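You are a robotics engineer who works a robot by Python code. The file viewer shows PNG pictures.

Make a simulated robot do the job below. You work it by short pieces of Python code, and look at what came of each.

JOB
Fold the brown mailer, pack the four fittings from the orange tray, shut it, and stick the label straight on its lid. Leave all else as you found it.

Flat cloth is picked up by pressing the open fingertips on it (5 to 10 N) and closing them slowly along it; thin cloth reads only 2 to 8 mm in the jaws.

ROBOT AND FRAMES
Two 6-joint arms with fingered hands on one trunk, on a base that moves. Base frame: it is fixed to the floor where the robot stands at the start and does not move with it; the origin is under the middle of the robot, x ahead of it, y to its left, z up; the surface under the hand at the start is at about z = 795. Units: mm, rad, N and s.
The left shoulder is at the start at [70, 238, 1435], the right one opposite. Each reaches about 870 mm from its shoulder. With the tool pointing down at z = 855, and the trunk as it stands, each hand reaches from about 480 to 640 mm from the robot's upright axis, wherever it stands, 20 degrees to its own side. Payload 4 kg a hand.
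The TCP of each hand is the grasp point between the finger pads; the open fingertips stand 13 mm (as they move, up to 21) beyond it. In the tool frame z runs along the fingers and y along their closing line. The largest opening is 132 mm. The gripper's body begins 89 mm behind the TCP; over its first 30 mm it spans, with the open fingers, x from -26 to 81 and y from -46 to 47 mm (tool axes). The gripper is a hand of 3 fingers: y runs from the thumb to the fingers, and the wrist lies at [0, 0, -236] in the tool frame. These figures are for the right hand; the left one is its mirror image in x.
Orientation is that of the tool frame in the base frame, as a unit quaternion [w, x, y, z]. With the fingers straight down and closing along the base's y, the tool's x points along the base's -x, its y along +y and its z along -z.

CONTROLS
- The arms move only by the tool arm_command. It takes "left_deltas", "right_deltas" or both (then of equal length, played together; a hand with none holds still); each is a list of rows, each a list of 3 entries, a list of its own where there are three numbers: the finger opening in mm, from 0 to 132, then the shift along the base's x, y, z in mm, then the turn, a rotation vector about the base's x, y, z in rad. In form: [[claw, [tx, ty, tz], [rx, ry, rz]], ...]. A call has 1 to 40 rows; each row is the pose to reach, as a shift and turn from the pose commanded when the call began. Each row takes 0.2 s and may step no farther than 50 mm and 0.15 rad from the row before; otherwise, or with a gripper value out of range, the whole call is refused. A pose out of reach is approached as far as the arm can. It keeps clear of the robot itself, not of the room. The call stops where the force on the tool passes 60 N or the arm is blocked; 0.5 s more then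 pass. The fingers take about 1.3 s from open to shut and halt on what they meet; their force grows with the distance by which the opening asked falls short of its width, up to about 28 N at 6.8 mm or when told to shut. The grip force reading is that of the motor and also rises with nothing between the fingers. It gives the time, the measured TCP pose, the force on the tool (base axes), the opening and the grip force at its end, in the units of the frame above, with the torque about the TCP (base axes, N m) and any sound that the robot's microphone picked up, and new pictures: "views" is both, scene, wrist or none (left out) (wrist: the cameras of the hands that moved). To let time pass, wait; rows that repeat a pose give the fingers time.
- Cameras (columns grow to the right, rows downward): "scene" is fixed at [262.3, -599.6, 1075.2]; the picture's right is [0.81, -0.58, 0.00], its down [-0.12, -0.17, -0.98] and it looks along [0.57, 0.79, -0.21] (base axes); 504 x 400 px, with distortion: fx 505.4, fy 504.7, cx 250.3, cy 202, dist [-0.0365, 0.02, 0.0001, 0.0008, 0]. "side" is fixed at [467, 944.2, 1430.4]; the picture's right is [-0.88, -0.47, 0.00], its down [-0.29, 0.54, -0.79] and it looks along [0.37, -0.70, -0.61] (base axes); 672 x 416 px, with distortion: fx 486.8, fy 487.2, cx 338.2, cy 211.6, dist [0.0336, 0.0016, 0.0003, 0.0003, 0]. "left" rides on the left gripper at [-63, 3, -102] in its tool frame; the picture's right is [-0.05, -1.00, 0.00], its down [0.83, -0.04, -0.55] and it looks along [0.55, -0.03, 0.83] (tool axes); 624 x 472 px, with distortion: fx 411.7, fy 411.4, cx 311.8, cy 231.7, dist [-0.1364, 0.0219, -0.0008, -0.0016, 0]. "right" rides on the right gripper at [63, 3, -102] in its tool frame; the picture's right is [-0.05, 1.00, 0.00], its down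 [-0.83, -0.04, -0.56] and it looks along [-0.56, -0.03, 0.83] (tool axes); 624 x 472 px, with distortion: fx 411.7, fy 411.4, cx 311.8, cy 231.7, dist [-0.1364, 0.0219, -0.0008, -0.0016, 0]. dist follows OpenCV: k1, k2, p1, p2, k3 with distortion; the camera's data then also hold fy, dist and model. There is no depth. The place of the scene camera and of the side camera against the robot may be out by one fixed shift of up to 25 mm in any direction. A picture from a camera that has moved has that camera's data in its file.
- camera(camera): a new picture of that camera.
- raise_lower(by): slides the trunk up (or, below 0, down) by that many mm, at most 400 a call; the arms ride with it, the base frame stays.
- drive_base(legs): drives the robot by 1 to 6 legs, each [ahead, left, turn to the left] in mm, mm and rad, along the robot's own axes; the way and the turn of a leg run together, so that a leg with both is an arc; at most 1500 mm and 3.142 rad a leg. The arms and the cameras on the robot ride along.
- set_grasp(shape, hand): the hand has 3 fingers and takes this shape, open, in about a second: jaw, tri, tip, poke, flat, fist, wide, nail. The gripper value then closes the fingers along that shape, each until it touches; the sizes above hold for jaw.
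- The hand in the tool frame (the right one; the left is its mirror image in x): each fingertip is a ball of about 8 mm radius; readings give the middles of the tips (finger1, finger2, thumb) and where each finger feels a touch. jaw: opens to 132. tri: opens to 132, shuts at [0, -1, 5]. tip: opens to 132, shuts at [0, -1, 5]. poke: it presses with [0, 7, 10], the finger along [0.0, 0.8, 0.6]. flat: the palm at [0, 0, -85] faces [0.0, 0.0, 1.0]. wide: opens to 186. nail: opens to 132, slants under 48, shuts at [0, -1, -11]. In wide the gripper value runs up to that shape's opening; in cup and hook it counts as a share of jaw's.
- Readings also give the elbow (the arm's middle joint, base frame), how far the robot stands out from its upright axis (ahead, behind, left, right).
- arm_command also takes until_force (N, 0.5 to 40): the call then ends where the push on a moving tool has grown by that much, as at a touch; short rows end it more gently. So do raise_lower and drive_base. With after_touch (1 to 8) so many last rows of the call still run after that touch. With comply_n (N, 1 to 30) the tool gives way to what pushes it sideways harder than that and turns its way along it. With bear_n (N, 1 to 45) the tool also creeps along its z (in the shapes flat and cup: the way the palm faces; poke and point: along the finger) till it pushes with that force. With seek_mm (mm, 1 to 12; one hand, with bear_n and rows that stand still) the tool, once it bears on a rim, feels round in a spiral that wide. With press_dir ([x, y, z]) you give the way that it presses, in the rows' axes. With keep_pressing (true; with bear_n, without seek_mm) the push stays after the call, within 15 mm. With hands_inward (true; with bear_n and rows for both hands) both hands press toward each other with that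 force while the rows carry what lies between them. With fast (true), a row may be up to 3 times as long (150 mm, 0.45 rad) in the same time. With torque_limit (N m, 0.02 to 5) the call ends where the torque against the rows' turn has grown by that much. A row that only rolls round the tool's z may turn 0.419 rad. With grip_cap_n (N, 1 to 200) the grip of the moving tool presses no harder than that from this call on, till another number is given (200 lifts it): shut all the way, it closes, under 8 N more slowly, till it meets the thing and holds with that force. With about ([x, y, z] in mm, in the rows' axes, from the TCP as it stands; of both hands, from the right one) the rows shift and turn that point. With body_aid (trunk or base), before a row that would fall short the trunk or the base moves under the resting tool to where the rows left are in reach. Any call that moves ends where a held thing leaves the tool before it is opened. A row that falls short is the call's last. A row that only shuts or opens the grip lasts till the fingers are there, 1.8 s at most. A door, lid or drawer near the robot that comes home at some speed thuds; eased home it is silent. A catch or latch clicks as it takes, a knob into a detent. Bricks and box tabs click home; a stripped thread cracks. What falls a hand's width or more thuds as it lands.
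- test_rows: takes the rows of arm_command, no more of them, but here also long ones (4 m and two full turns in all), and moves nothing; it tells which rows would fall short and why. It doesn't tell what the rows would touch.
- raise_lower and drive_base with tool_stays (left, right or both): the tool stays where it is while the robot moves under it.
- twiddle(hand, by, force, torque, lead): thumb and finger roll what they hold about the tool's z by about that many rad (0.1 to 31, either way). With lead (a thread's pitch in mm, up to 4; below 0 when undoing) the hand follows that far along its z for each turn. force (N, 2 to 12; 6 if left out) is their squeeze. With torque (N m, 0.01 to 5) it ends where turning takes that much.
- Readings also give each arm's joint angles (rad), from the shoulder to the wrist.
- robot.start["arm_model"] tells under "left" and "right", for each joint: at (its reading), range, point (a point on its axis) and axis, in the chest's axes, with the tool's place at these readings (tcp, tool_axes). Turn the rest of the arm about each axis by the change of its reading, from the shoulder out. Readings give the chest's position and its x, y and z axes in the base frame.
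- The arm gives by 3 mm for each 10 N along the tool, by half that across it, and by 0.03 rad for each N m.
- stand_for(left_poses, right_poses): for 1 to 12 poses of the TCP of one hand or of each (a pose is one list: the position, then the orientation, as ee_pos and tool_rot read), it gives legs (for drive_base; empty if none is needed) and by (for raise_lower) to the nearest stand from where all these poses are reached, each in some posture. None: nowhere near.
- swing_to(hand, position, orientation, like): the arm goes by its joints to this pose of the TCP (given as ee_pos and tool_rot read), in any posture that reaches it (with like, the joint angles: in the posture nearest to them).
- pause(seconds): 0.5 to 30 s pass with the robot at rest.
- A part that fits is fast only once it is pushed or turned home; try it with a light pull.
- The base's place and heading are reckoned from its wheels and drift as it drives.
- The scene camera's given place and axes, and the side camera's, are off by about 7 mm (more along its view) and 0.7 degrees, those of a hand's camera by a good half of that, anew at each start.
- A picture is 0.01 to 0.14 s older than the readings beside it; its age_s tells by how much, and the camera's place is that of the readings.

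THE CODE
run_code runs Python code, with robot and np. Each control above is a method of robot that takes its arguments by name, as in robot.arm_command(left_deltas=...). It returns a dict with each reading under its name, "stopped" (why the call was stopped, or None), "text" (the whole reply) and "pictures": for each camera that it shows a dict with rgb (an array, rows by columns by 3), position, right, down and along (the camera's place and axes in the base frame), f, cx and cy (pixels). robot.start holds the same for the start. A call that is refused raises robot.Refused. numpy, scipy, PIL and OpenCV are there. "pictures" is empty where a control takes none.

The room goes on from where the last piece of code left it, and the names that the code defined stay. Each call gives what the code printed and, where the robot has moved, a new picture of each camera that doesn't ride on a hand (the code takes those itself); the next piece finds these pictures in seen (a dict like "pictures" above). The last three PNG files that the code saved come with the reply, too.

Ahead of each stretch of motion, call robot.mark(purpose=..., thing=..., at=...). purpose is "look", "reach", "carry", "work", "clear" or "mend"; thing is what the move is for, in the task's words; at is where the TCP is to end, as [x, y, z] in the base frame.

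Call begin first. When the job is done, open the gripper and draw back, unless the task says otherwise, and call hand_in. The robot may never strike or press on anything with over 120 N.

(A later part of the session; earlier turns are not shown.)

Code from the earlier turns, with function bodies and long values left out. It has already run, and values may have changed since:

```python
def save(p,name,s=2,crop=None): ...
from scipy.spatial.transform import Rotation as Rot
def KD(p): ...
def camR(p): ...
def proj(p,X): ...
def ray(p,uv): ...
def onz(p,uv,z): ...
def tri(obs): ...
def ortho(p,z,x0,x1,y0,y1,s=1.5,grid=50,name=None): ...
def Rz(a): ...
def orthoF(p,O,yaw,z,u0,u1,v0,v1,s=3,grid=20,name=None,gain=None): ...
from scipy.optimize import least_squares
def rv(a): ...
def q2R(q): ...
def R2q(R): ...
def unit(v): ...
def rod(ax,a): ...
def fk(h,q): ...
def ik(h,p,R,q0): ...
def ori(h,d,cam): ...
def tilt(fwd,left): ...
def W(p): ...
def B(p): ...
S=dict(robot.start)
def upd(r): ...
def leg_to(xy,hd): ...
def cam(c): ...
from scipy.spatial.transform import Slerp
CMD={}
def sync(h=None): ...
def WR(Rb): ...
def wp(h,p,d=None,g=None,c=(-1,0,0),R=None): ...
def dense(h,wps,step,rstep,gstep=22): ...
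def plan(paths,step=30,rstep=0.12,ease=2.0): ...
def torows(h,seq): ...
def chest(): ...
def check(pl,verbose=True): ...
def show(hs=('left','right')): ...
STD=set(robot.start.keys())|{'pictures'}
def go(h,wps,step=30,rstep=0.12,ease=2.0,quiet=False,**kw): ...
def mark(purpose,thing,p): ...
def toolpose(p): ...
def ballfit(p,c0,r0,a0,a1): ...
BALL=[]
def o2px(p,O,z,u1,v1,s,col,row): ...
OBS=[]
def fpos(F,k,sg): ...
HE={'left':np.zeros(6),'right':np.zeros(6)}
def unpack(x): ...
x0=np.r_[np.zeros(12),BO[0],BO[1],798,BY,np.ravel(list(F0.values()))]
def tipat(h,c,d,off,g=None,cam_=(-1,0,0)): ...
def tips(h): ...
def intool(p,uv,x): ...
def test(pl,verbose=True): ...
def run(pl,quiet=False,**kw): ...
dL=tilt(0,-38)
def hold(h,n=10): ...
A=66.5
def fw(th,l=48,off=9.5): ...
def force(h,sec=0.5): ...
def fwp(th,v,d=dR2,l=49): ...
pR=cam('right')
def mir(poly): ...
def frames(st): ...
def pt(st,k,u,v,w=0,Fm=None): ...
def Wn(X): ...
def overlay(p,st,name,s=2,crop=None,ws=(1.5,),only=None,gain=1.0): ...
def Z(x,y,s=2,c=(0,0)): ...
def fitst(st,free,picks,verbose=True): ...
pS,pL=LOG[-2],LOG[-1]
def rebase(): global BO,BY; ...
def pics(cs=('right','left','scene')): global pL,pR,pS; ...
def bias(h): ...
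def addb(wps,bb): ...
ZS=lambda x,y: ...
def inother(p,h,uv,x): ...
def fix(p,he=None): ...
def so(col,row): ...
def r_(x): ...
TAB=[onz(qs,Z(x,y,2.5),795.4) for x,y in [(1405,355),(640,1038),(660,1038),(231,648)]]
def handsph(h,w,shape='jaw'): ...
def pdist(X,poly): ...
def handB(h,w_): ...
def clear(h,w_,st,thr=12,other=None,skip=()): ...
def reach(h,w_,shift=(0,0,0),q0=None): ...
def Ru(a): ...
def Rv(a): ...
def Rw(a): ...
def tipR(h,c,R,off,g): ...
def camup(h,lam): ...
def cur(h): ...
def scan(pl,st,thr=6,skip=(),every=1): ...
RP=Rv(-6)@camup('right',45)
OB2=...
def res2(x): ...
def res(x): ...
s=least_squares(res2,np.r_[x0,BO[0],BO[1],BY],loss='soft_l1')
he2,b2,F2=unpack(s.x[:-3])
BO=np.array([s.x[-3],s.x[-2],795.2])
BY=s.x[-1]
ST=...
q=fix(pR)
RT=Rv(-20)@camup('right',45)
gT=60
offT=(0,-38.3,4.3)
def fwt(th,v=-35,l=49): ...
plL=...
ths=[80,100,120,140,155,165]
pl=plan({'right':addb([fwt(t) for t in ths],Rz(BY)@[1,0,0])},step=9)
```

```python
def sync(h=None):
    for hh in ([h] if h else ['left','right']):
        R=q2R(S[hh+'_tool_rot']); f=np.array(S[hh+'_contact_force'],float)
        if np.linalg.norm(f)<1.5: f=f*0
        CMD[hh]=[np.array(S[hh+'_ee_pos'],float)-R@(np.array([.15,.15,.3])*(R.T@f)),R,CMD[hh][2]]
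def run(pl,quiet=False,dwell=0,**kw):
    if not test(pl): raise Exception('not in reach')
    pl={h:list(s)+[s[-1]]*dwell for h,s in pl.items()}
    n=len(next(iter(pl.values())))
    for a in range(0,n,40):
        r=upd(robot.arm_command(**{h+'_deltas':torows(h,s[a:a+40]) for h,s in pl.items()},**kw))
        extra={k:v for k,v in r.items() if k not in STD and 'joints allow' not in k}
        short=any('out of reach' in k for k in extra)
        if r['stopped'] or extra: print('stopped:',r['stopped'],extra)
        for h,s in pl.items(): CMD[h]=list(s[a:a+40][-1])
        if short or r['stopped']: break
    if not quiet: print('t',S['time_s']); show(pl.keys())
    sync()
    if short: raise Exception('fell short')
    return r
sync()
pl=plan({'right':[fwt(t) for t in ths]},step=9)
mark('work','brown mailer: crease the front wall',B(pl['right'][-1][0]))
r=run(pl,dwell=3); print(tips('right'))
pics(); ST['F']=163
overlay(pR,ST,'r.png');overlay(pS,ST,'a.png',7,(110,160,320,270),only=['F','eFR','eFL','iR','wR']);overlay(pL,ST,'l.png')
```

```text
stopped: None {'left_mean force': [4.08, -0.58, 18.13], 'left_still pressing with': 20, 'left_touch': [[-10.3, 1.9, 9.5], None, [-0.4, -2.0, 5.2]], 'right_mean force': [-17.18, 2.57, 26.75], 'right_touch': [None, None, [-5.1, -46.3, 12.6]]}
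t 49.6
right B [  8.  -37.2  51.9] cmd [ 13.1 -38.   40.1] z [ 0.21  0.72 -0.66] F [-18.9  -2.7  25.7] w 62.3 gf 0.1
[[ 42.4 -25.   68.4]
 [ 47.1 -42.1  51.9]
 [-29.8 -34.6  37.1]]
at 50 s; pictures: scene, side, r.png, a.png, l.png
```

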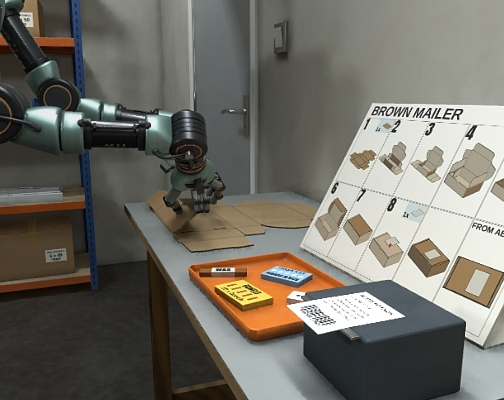

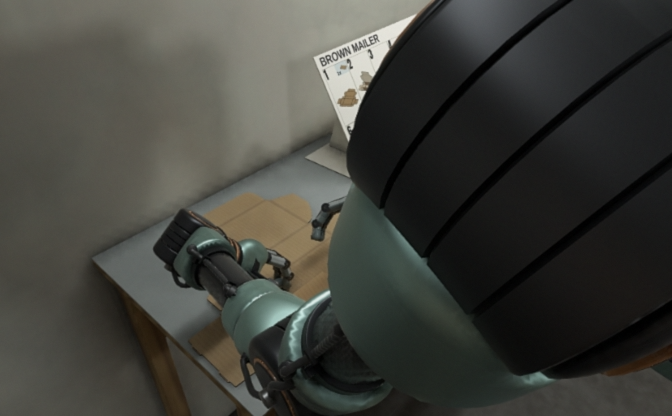

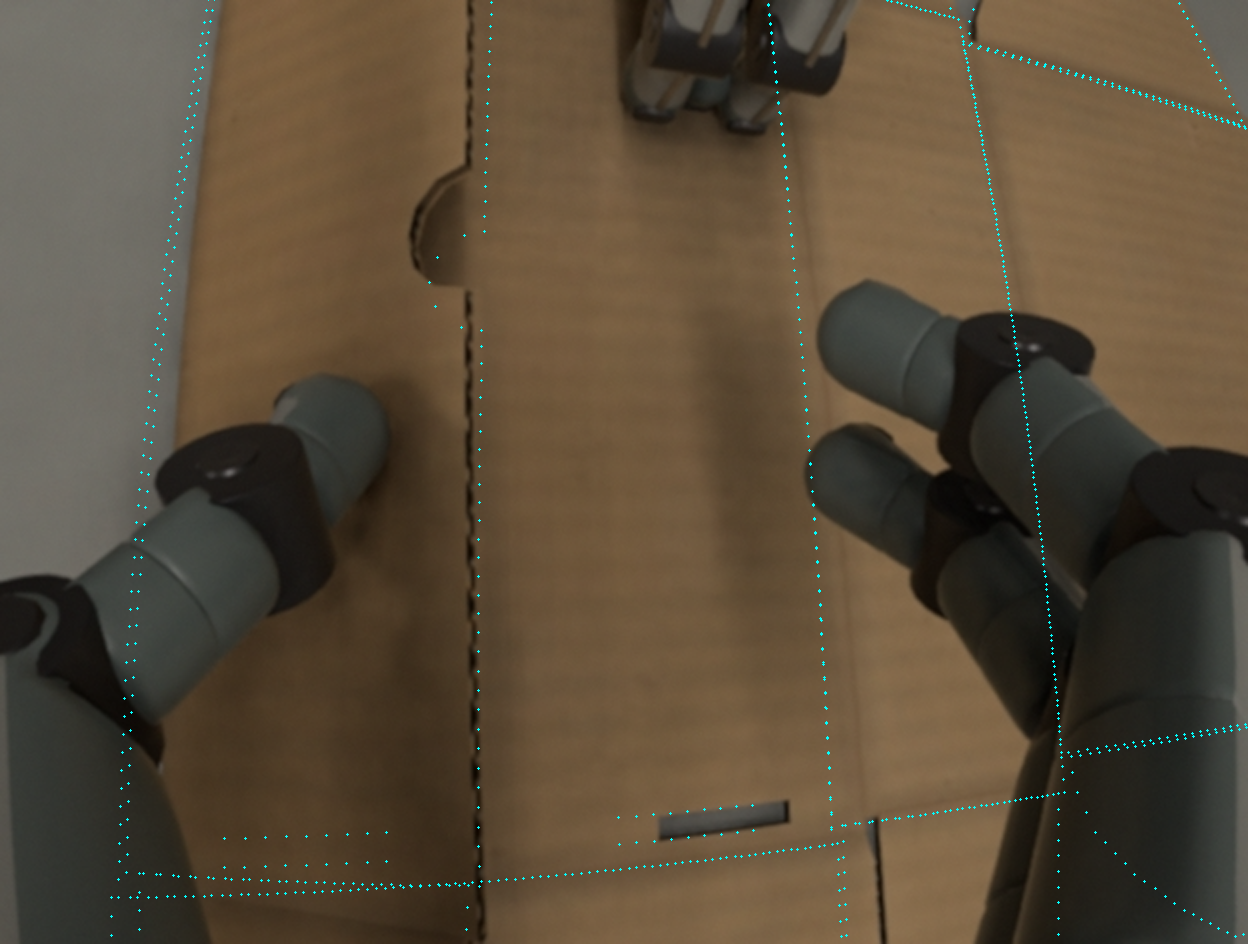

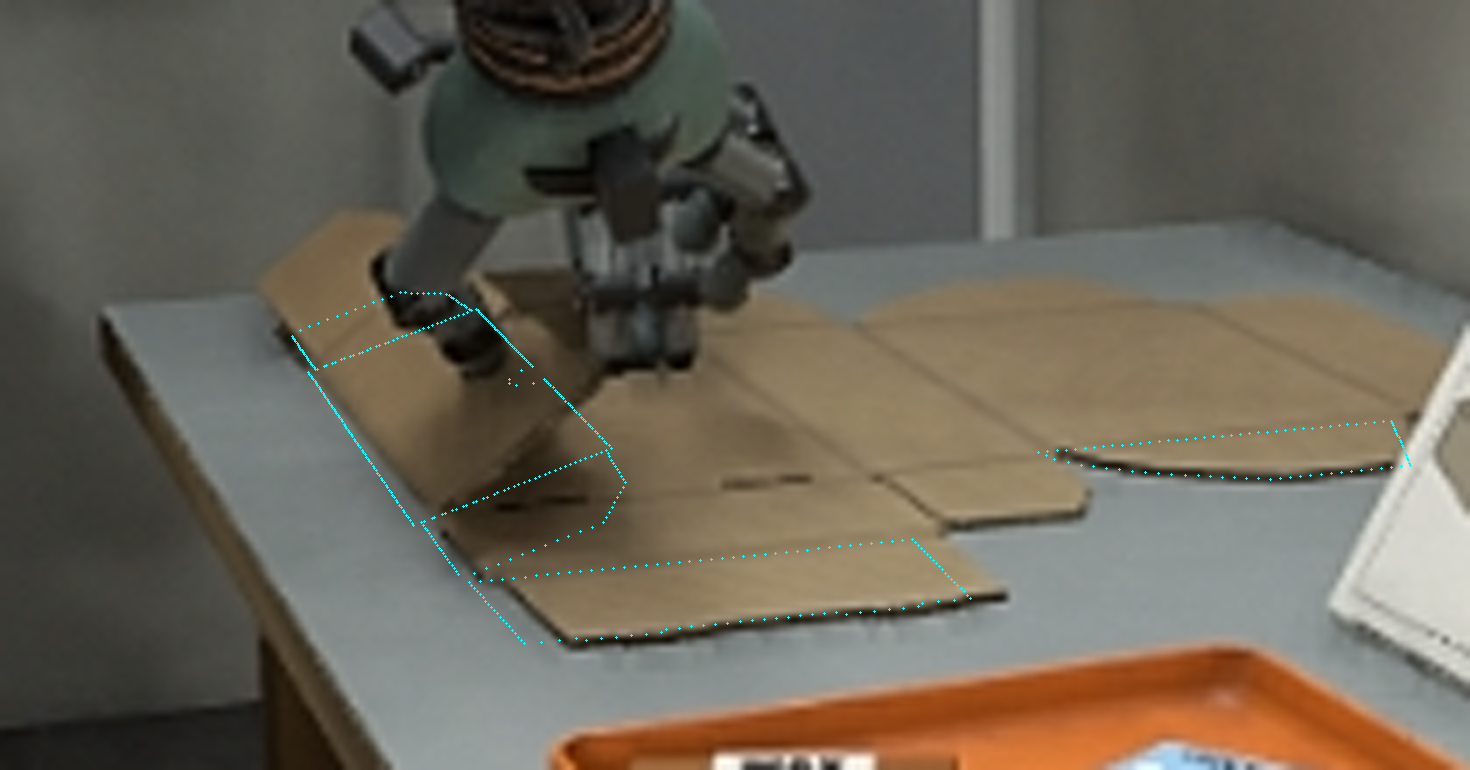

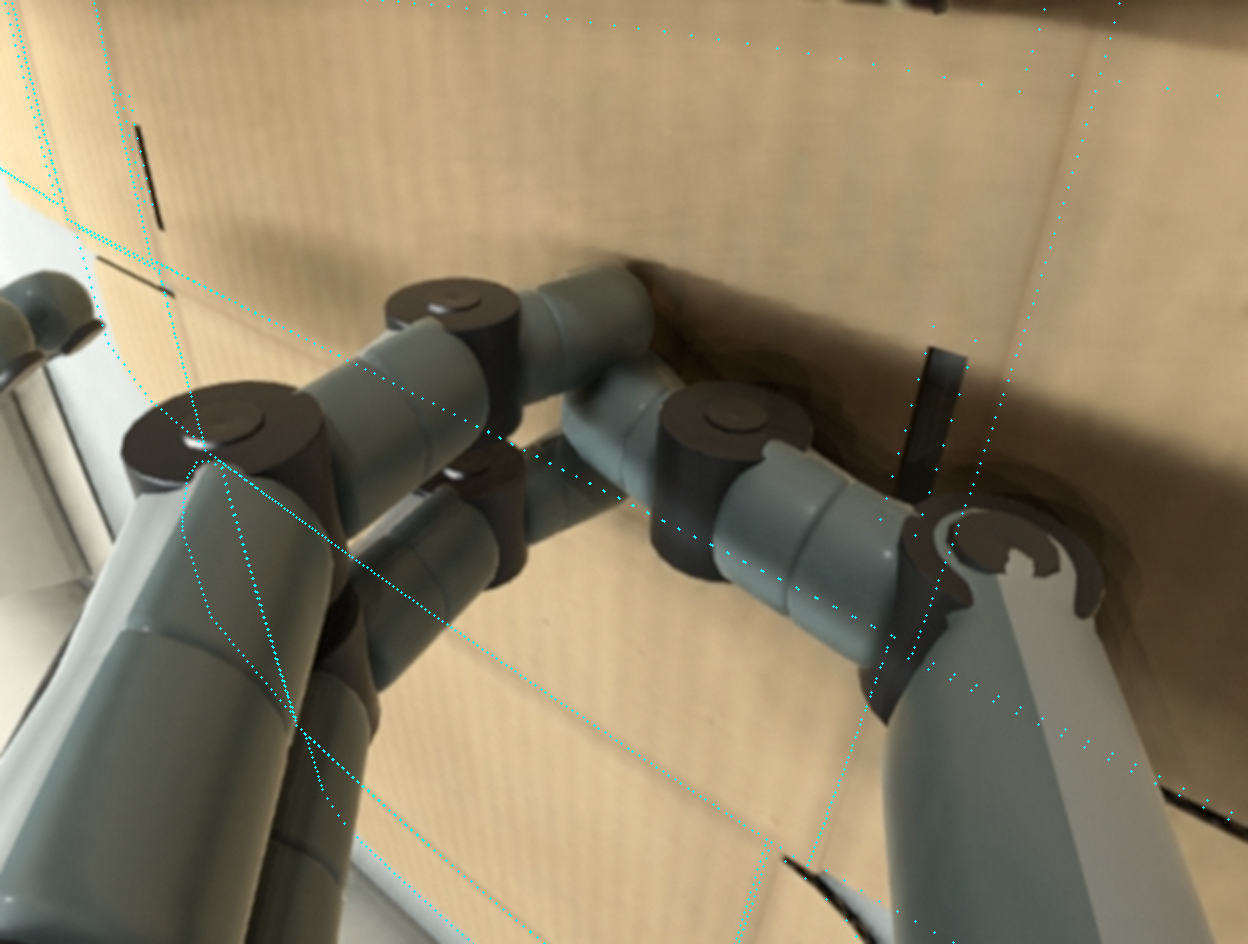

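```python
ST['F']=145
ST=fitst(ST,['du','dv','dyaw','F'],[(pR,'floor',(21.3,-99.5,1.5),Z(659,818)),(pR,'floor',(49,-99.5,1.5),Z(788,800)),(pR,'floor',(49,-104.5,1.5),Z(789,822)),(pL,'floor',(21.3,99.5,1.5),Z(929,347)),(pL,'floor',(21.3,104.5,1.5),Z(967,357)),(pL,'floor',(35.2,-102,1.5),Z(149,177)),
  (pR,'F',(-128.8,10,-1.5),Z(465,167)),(pR,'F',(-128.8,-10,-1.5),Z(464,287)),(pR,'F',((-128.8,0,-1.5),(-128.8,50,-1.5)),Z(469,700))])
rebase(); print(tips('right'))
save(pS,'a.png',10,(130,175,240,260))
pl=plan({'right':[fwt(135),fwt(110),fwt(85),wp('right',(-75,-38,46),g=50,R=RP)]},step=14); check(pl)
mark('work','brown mailer: ease off the front wall',(-75,-38,46))
run(pl,dwell=2); pics(); ST['F']=80
overlay(pR,ST,'r.png');overlay(pS,ST,'b.png',7,(110,160,320,270),only=['F','eFR','eFL','iR','wR'])
```

```text
{'du': 5.2, 'dv': -0.8, 'dyaw': 1.5, 'F': 144.0} res [-0.6 -1.2 -0.  -0.5  0.3  1.  -1.1 -0.6  1.   1.1 -3.   1.9 -0.5  3.4
 -0.2 -0.5 -0. ]
[[ 36.5 -25.2  68.4]
 [ 40.7 -42.4  51.9]
 [-35.9 -32.8  37.1]]
right rows 9 min margin 0.34 at 0, err 0.0, max dq 0.08 q [ 0.14 -0.05  0.    1.42  0.74 -1.59 -0.17]
stopped: None {'left_mean force': [2.88, 0.44, 19.73], 'left_still pressing with': 20, 'left_touch': [[-11.1, 3.2, 10.8], None, [-0.2, -2.2, 4.8]], 'right_mean force': [0.25, 0.01, -0.37]}
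t 52.6
right B [-72.2 -41.9  40.2] cmd [-75. -38.  46.] z [ 0.11  0.7  -0.71] F [ 0.6 -0.2 -0.1] w 50.2 gf 0.0
at 53 s; pictures: scene, side, a.png, r.png, b.png
```

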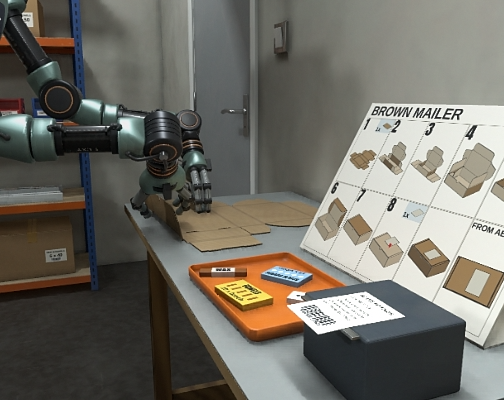

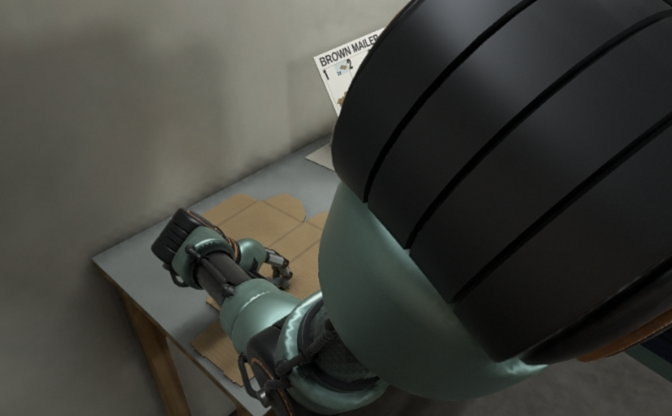

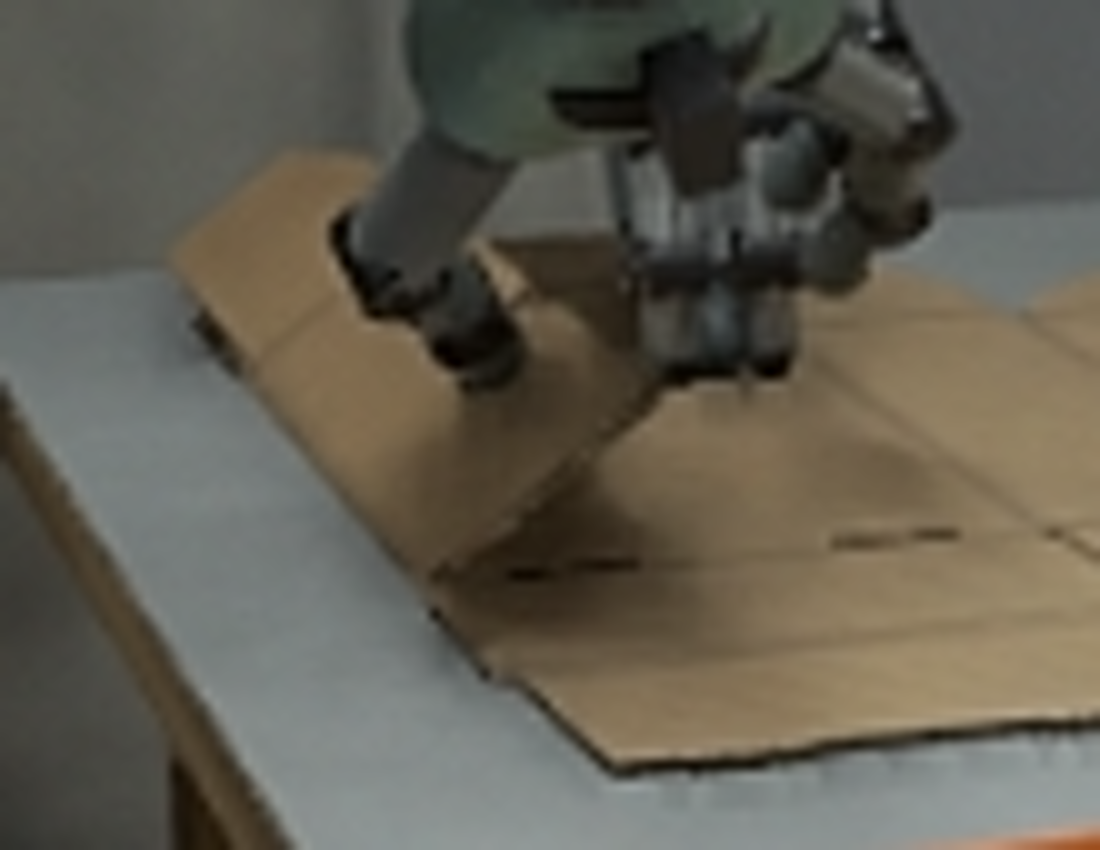

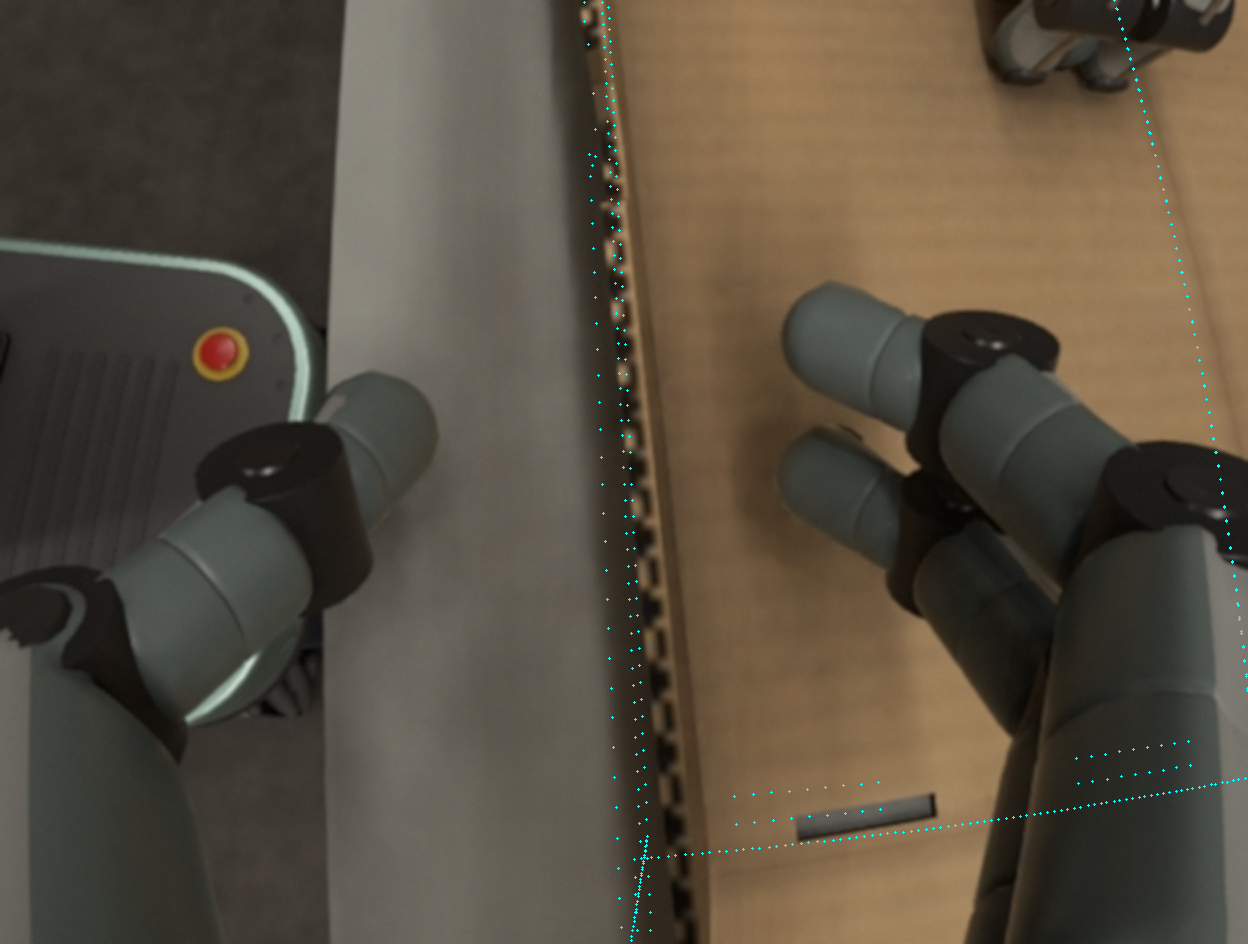

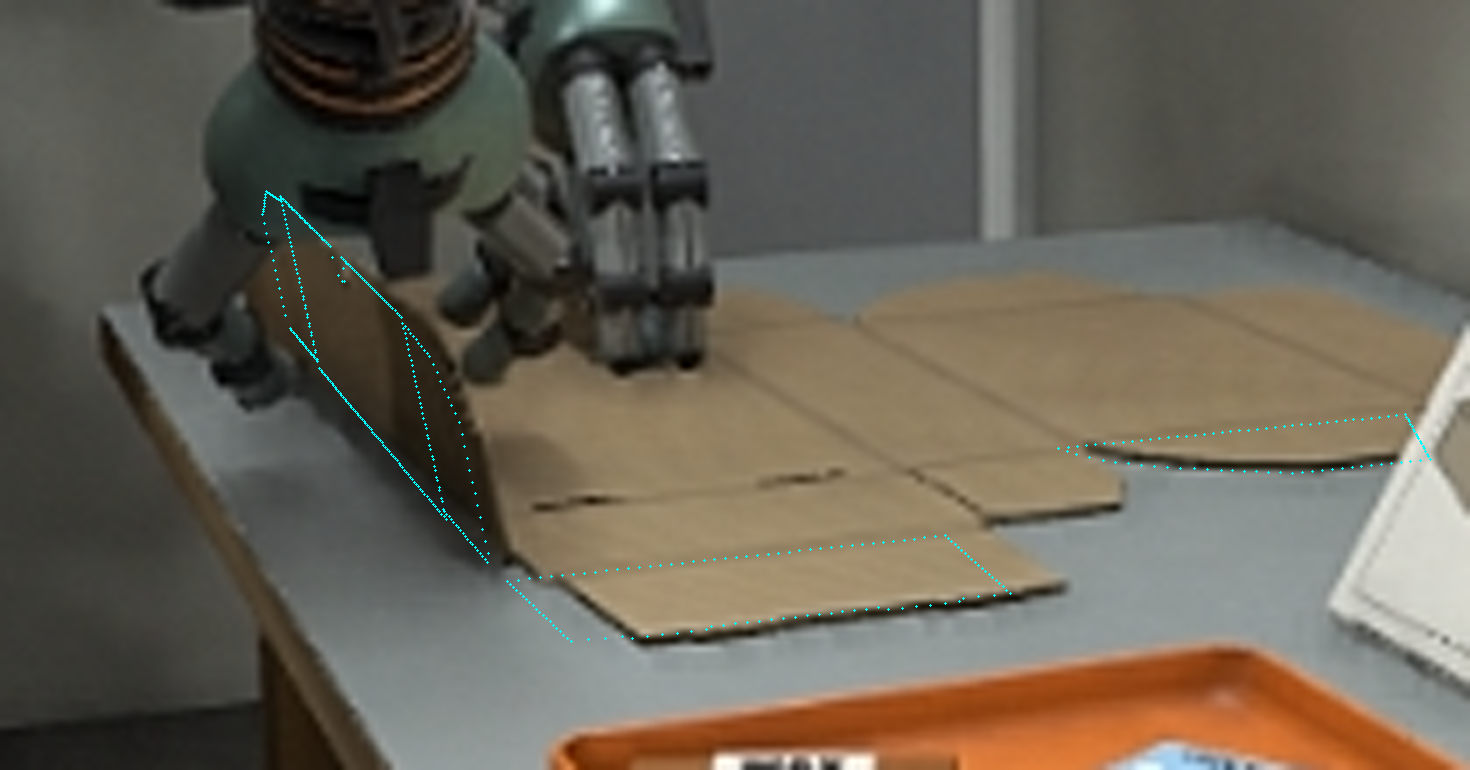

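```python
ST=fitst(ST,['du','dv','dyaw','F'],[(pR,'floor',(-49,-99.5,1.5),Z(797,818)),(pR,'floor',(-21.3,-99.5,1.5),Z(934,793)),(pR,'floor',(-21.3,-104.5,1.5),Z(936,816)),(pS,'iR',(-60.6,-239,1.5),ZS(640,638)),(pS,'iR',(60.6,-239,1.5),ZS(1066,581)),
  (pR,'floor',((66.5,0,1.5),(66.5,50,1.5)),Z(1160,140)),(pR,'floor',((66.5,0,1.5),(66.5,50,1.5)),Z(1215,340)),(pR,'F',((-128.8,0,0),(-128.8,50,0)),Z(622,340)),(pR,'F',((-128.8,0,0),(-128.8,50,0)),Z(660,690))])
overlay(pR,ST,'r.png');overlay(pL,ST,'l.png');save(cam('side'),'s.png',4,(150,170,350,400))
```

```text
{'du': 5.2, 'dv': -1.8, 'dyaw': 3.4, 'F': 77.7} res [-1.  -0.7 -0.1 -0.3  0.5  1.3  1.3  0.1  1.1  0.3 -0.1 -0.1 -0.1  0.1]
at 53 s; pictures: r.png, l.png, s.png
```

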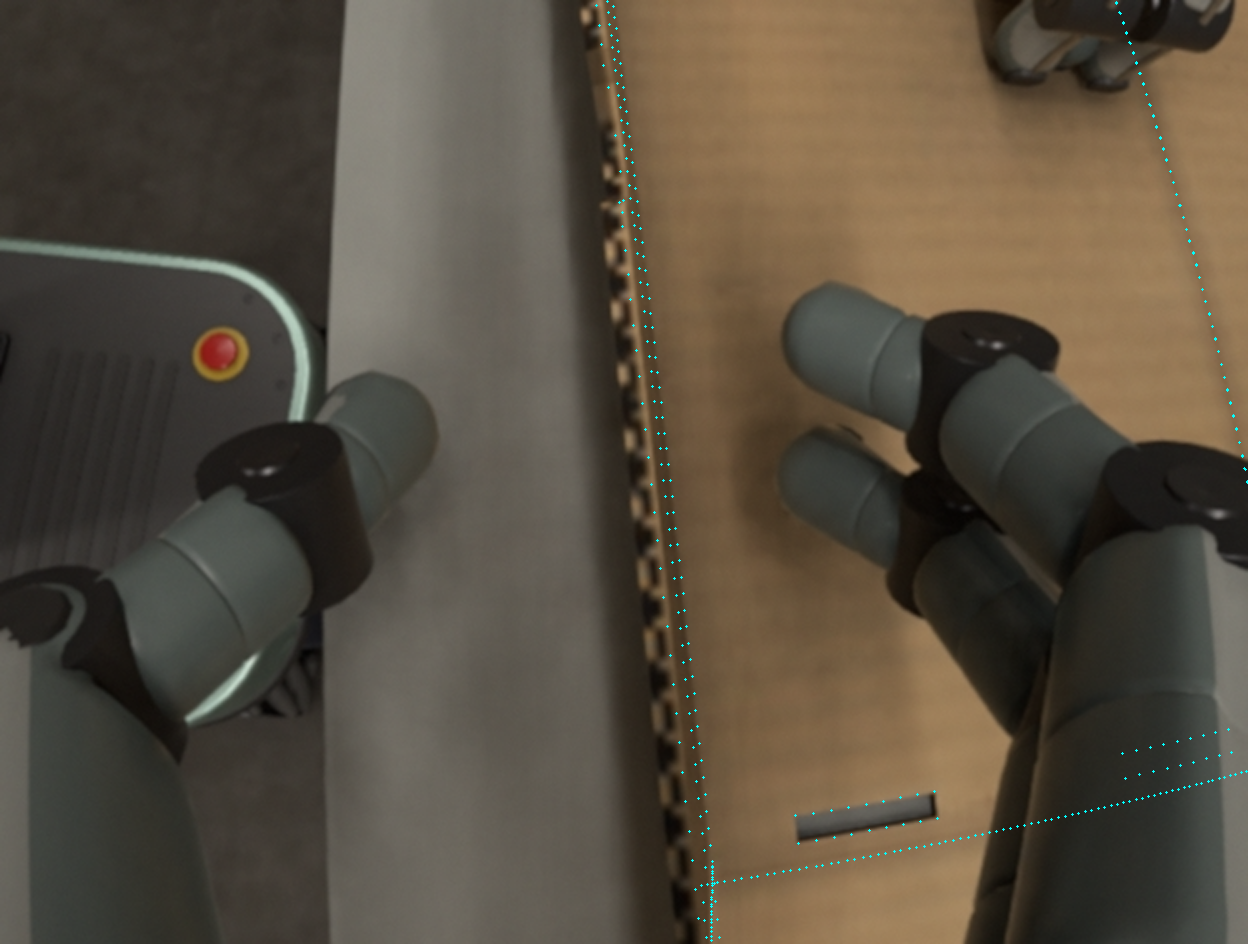

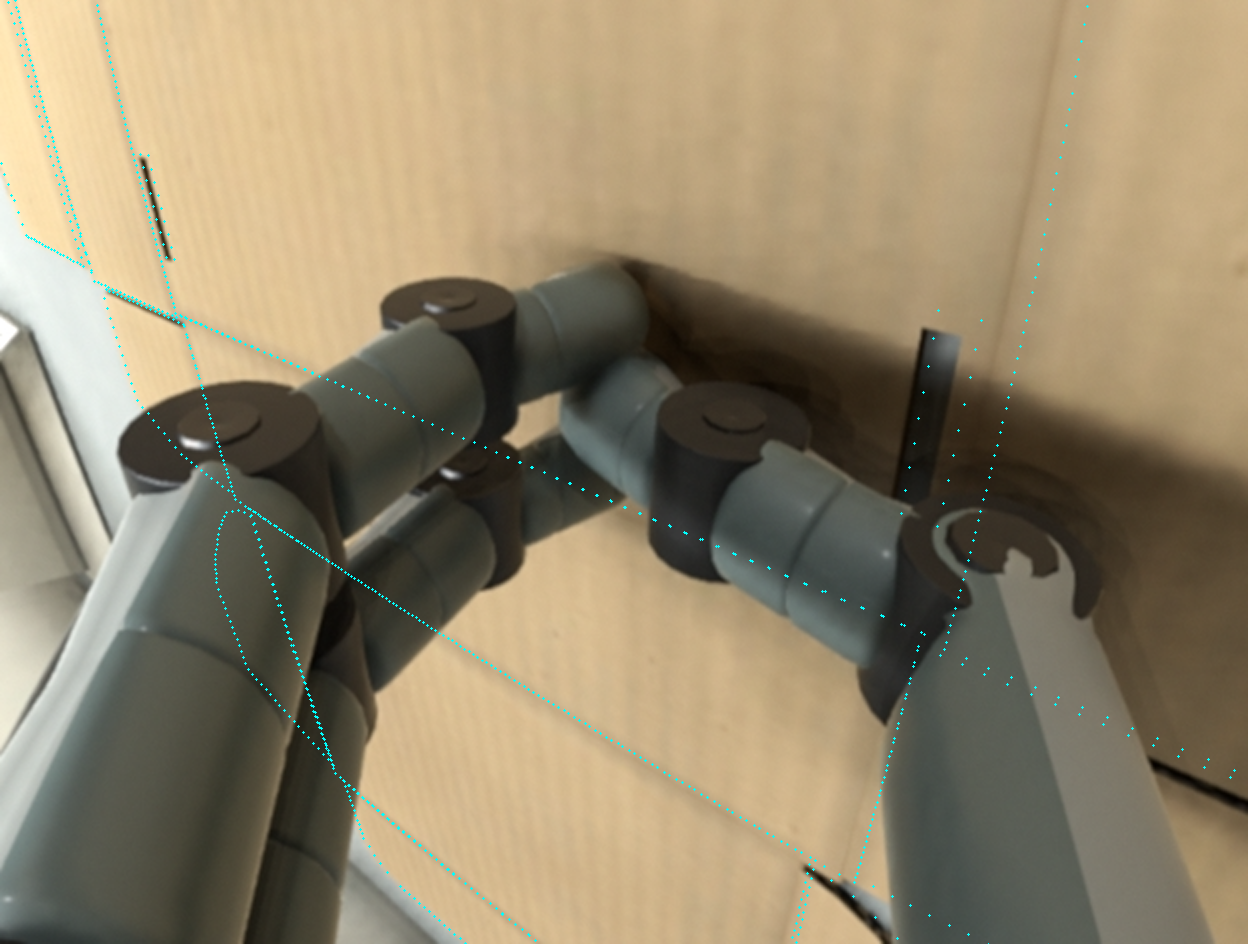

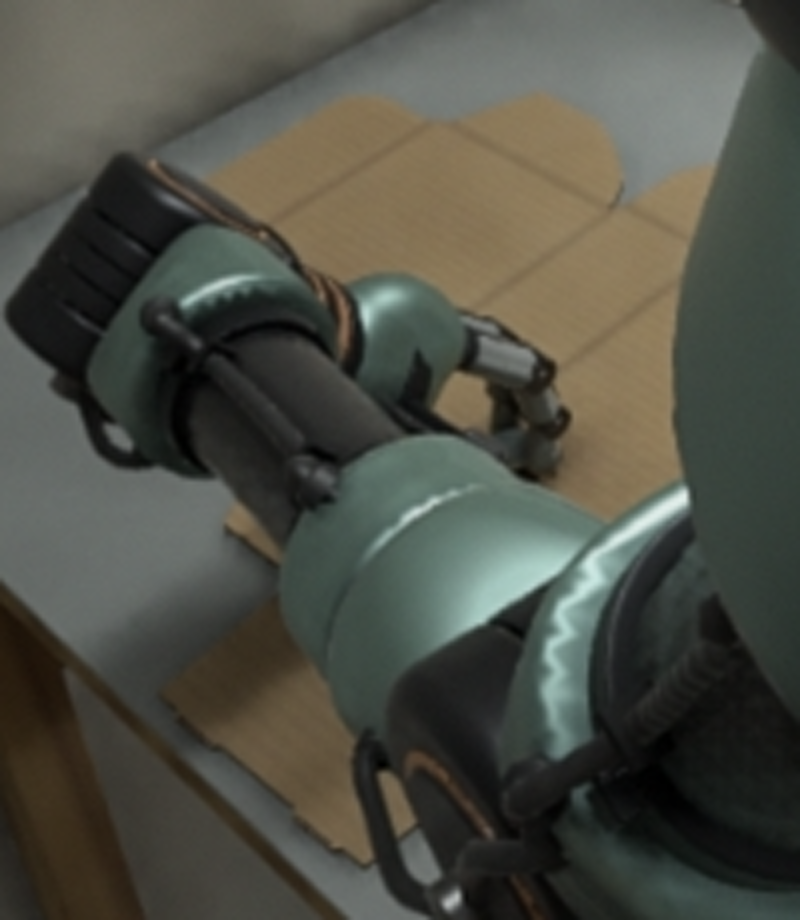

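```python
rebase()
q=fix(pR); e1=onz(q,Z(345,20),795.2); e2=onz(q,Z(325,850),795.2)
ed=unit((TAB[1]-TAB[0])*[1,1,0]); TY=np.arctan2(ed[1],ed[0])-np.pi/2; un=Rz(TY)[:,0]
print(np.degrees(TY),np.degrees(BY),[round((e-TAB[1])@un,1) for e in (e1,e2)])
EDGE=(e1+e2)/2
NO=BO+un*(38-(BO-EDGE)@un); NO[2]=795.2; NY=TY
print('N in B',B(NO).round(1),np.degrees(NY-BY),'robot in N',(Rz(NY).T@(np.r_[S['robot x, y, heading'][:2],795.2]-NO)).round())
RP=Rv(-12)@camup('right',45)
pl=plan({'right':[wp('right',(-75,-38,45),g=14,R=RP)]},step=6); pl['right'].append((pl['right'][-1][0],pl['right'][-1][1],0))
mark('reach','brown mailer: pinch the front wall',(-75,-38,45))
run(pl); print(tips('right'))
def inN(p,R,g): return (NO+Rz(NY)@np.array(p,float),Rz(NY)@R,g)
def lidpose(th,r=115,v=90,psi=10,e=15,roll=None,g=3):
    "closed left hand under the lid; th = angle of the contact about the back hinge"
    d=unit([np.sin(np.radians(psi))*np.cos(np.radians(e)),-np.cos(np.radians(psi))*np.cos(np.radians(e)),-np.sin(np.radians(e))])
    a=np.radians(th if roll is None else roll); R=ori('left',d,(-np.sin(a),0,np.cos(a)))
    t=np.radians(th); c=np.array([A+r*np.cos(t)+9.5*np.sin(t),v,1.5+r*np.sin(t)-9.5*np.cos(t)])
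    return c-R@[-12,9.5,4.5],R,g
p_,R_,g_=lidpose(22,roll=0); print(p_)
wait=inN(p_+[0,125,25],R_,3)
Rl=Rz(BY).T@CMD['left'][1]; Rm=Slerp([0,1],Rot.from_matrix([CMD['left'][1],wait[1]]))([0.1,0.55]).as_matrix()
for sh in (0,-80,-120): print(sh,reach('left',wait,(0,0,sh)),reach('left',inN(p_,R_,3),(0,0,sh)))
```

```text
-14.833825515346868 -11.271662431777683 [np.float64(-5.9), np.float64(-5.0)]
N in B [-89.4   5.6   0. ] -3.5621630835691853 robot in N [-425.   73.    0.]
stopped: None {'left_still pressing with': 20, 'left_touch': [[-11.2, 3.2, 11.1], None, [-0.5, -2.2, 5.2]], 'right_touch': [[10.6, 0.0, 2.7], [-11.6, -1.1, 3.8], [0.4, -2.3, 2.0]]}
t 55.2
right B [-74.4 -37.7  45.2] cmd [-75. -38.  45.] z [ 0.15  0.71 -0.69] F [1.2 1.4 0.7] w 6.8 gf 27.9
[[-71.2 -27.4  53.5]
 [-66.6 -43.   35.3]
 [-82.8 -35.5  42.2]]
[166.03512012  95.68961693  25.34508741]
0 ([0.67, 0.32, 0.0, 0.19, 1.62, -1.46, -0.66], 7, np.float64(0.15)) ([0.67, 0.12, 0.0, 0.19, 1.59, -1.26, -0.67], 8, np.float64(0.15))
-80 ([0.39, 0.39, 0.0, 0.9, 1.7, -1.45, -0.21], 0, np.float64(0.56)) ([0.39, 0.15, 0.0, 0.92, 1.51, -1.3, -0.19], 0, np.float64(0.55))
-120 ([0.34, 0.43, 0.0, 1.09, 1.73, -1.43, -0.07], 0, np.float64(0.57)) ([0.35, 0.17, 0.0, 1.12, 1.49, -1.32, -0.04], 0, np.float64(0.57))
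at 55 s; pictures: scene, side
```

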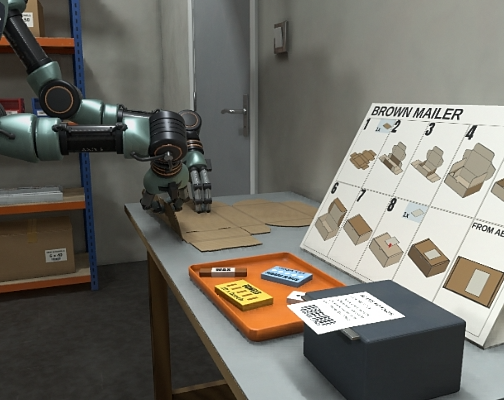

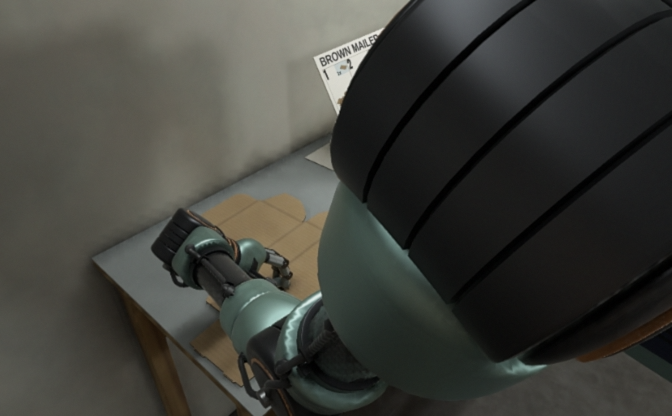

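```python
wait80=(wait[0]+[0,0,80],wait[1],3)
pl=plan({'left':[(W((42,70,45)),Rm[0],3),(W((62,150,85)),Rm[1],3),wait80]},step=[18,28,28]); check(pl); scan(pl,ST,thr=6)
mark('reach','brown mailer: left side of the lid',B(wait[0]))
run(pl)
r=upd(robot.raise_lower(by=-80,tool_stays='right')); sync(); print(r['stopped']); show()
pics(); overlay(pL,ST,'l.png'); overlay(pR,ST,'r.png')
```

```text
left rows 18 min margin 0.35 at 0, err 0.0, max dq 0.10 q [ 0.39  0.39  0.    0.9   1.7  -1.45 -0.21]
left clear: {'floor': (-3, 'th_0tip', 0), 'table': (0, 'th_0tip', 0)}
stopped: None {'right_touch': [[12.7, 0.3, 2.6], [-11.6, -1.0, 4.1], [0.7, -2.5, 2.4]]}
t 59.8
left B [ 85.6 218.1 124.1] cmd [ 90.  215.5 130.3] z [ 0.09 -0.96 -0.25] F [ 0.3 -0.8  0.2] w 2.8 gf 0.0
None
left B [ 86.8 218.8  44. ] cmd [ 86.8 218.8  44. ] z [ 0.09 -0.96 -0.25] F [-0.  -0.3 -0.3] w 2.8 gf 0.2
right B [-74.2 -38.8  45.6] cmd [-74.2 -38.8  45.6] z [ 0.14  0.7  -0.69] F [ 0.7 -0.2  0.3] w 5.9 gf 27.9
at 62 s; pictures: scene, side, l.png, r.png
```

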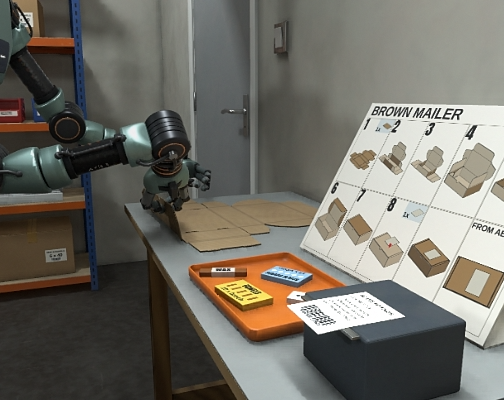

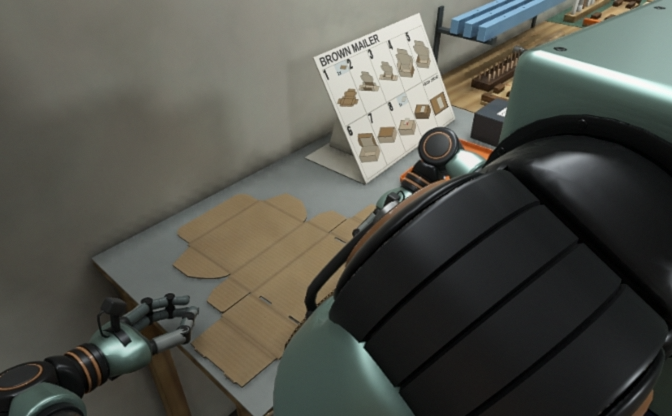

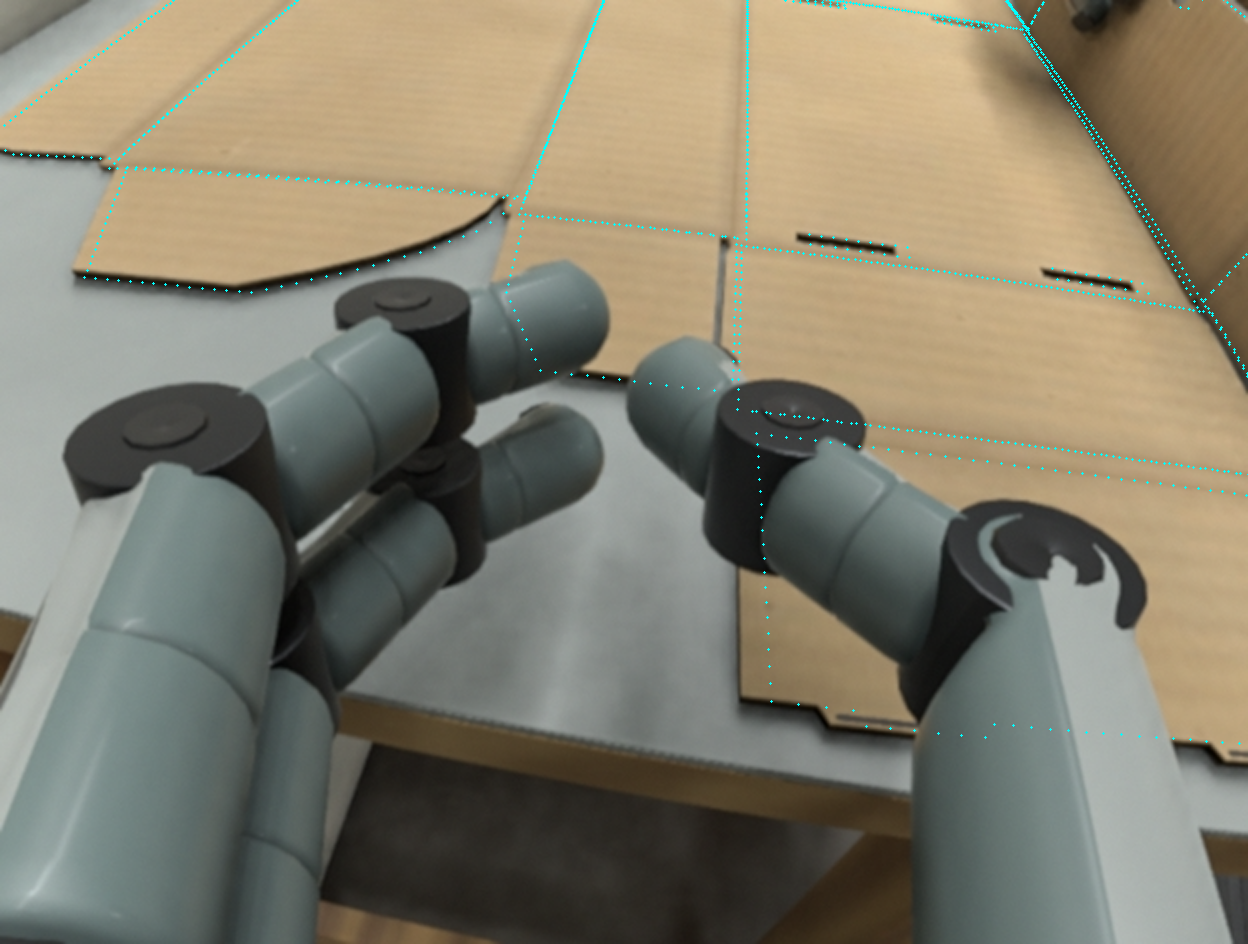

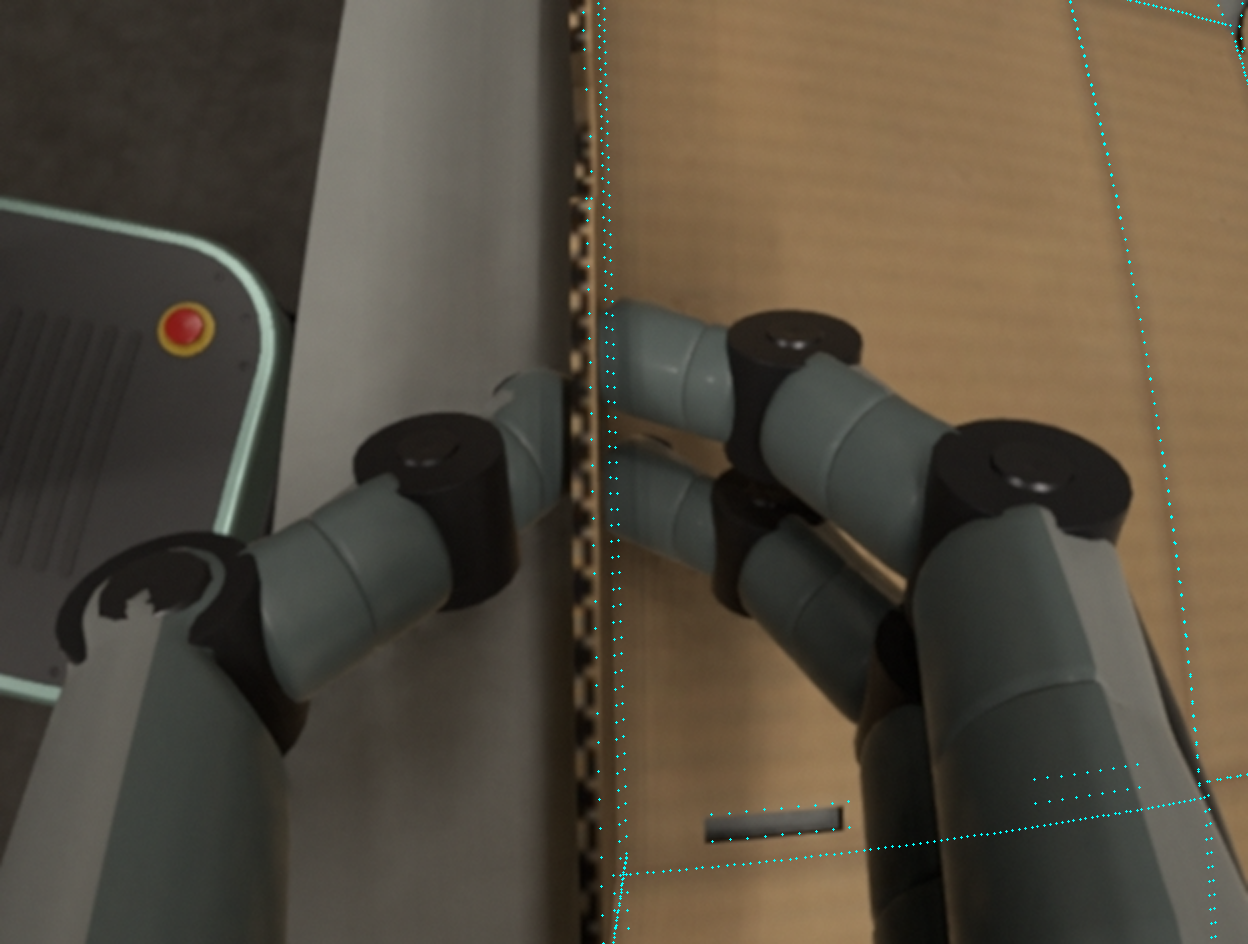

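```python
ST=fitst(ST,['du','dv','dyaw','F'],[(pR,'floor',(-49,-99.5,1.5),Z(706,818)),(pR,'floor',(-21.3,-99.5,1.5),Z(841,806)),(pL,'iL',(60.8,239.5,1.5),Z(742,697)),(pL,'wL',(233,151,1.5),Z(74,268)),(pL,'floor',(35.2,102,1.5),Z(846,244)),(pL,'floor',(-35.2,102,1.5),Z(1088,279)),
  (pR,'F',((-128.8,0,0),(-128.8,50,0)),Z(581,340)),(pR,'F',((-128.8,0,0),(-128.8,50,0)),Z(587,690))])
rebase()
pB=B(CMD['right'][0]); RB=Rz(BY).T@CMD['right'][1]
def carry(f,roll,pitch,z0,O=None,Y=None):
    "pose of the right hand with the blank moved a share f toward N and tipped about its front hinge"
    O=BO+(NO-BO)*f; Y=BY+(NY-BY)*f; Q=Rv(pitch)@Ru(roll); hpt=np.array([-A,0,0.])
    return (O+Rz(Y)@(hpt+[0,0,z0]+Q@(pB-hpt)),Rz(Y)@Q@RB,0)
GRIP=(pB.copy(),RB.copy(),BO.copy(),BY)
wps=[carry(0.3,1,1.5,12),carry(0.75,5,3,30),carry(1,15,6.5,72)]
pl=plan({'right':wps},step=14); check(pl)
def stof(f,roll,pitch,z0):
    st=dict(ST); o=B(BO+(NO-BO)*f); st.update(du=o[0],dv=o[1],dyaw=np.degrees(NY-BY)*f,roll=roll,pitch=pitch,dz=z0-A*np.sin(np.radians(pitch))); return st
for a in [(0.3,1,1.5,12),(0.75,5,3,30),(0.9,10,5,50),(1,15,6.5,72)]: print(clear('left',cur('left'),stof(*a),25))
mark('carry','brown mailer: tip it up at the table edge',B(wps[-1][0]))
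run(pl); pics(); st=stof(1,15,6.5,72)
overlay(pL,st,'l.png'); overlay(pS,st,'a.png',6,(80,130,320,280)); pD=cam('side'); overlay(pD,st,'s.png',4,(100,170,400,400))
```

```text
{'du': 0.9, 'dv': -0.6, 'dyaw': -0.9, 'F': 78.1} res [ 0.8 -1.7  2.  -0.9 -0.  -2.7  3.7 -0.5  1.8 -0.8  2.2  0.3 -1.2  1.1]
right rows 11 min margin 0.23 at 3, err 0.0, max dq 0.10 q [-0.1   0.19  0.    1.98  1.26 -1.69  0.16]
{'table': (23, 'f2_0tip')}
{'table': (23, 'f2_0tip')}
{'table': (23, 'f2_0tip')}
{'table': (23, 'f2_0tip')}
stopped: None {'right_touch': [[12.1, 0.1, 1.2], [-10.9, -0.6, 3.4], [-0.1, -4.6, 2.1]]}
t 64.9
right B [-163.1  -40.6  105. ] cmd [-163.1  -41.7  106.5] z [ 0.12  0.86 -0.5 ] F [ 0.4  0.6 -0.5] w 5.9 gf 27.7
at 65 s; pictures: scene, side, l.png, a.png, s.png
```

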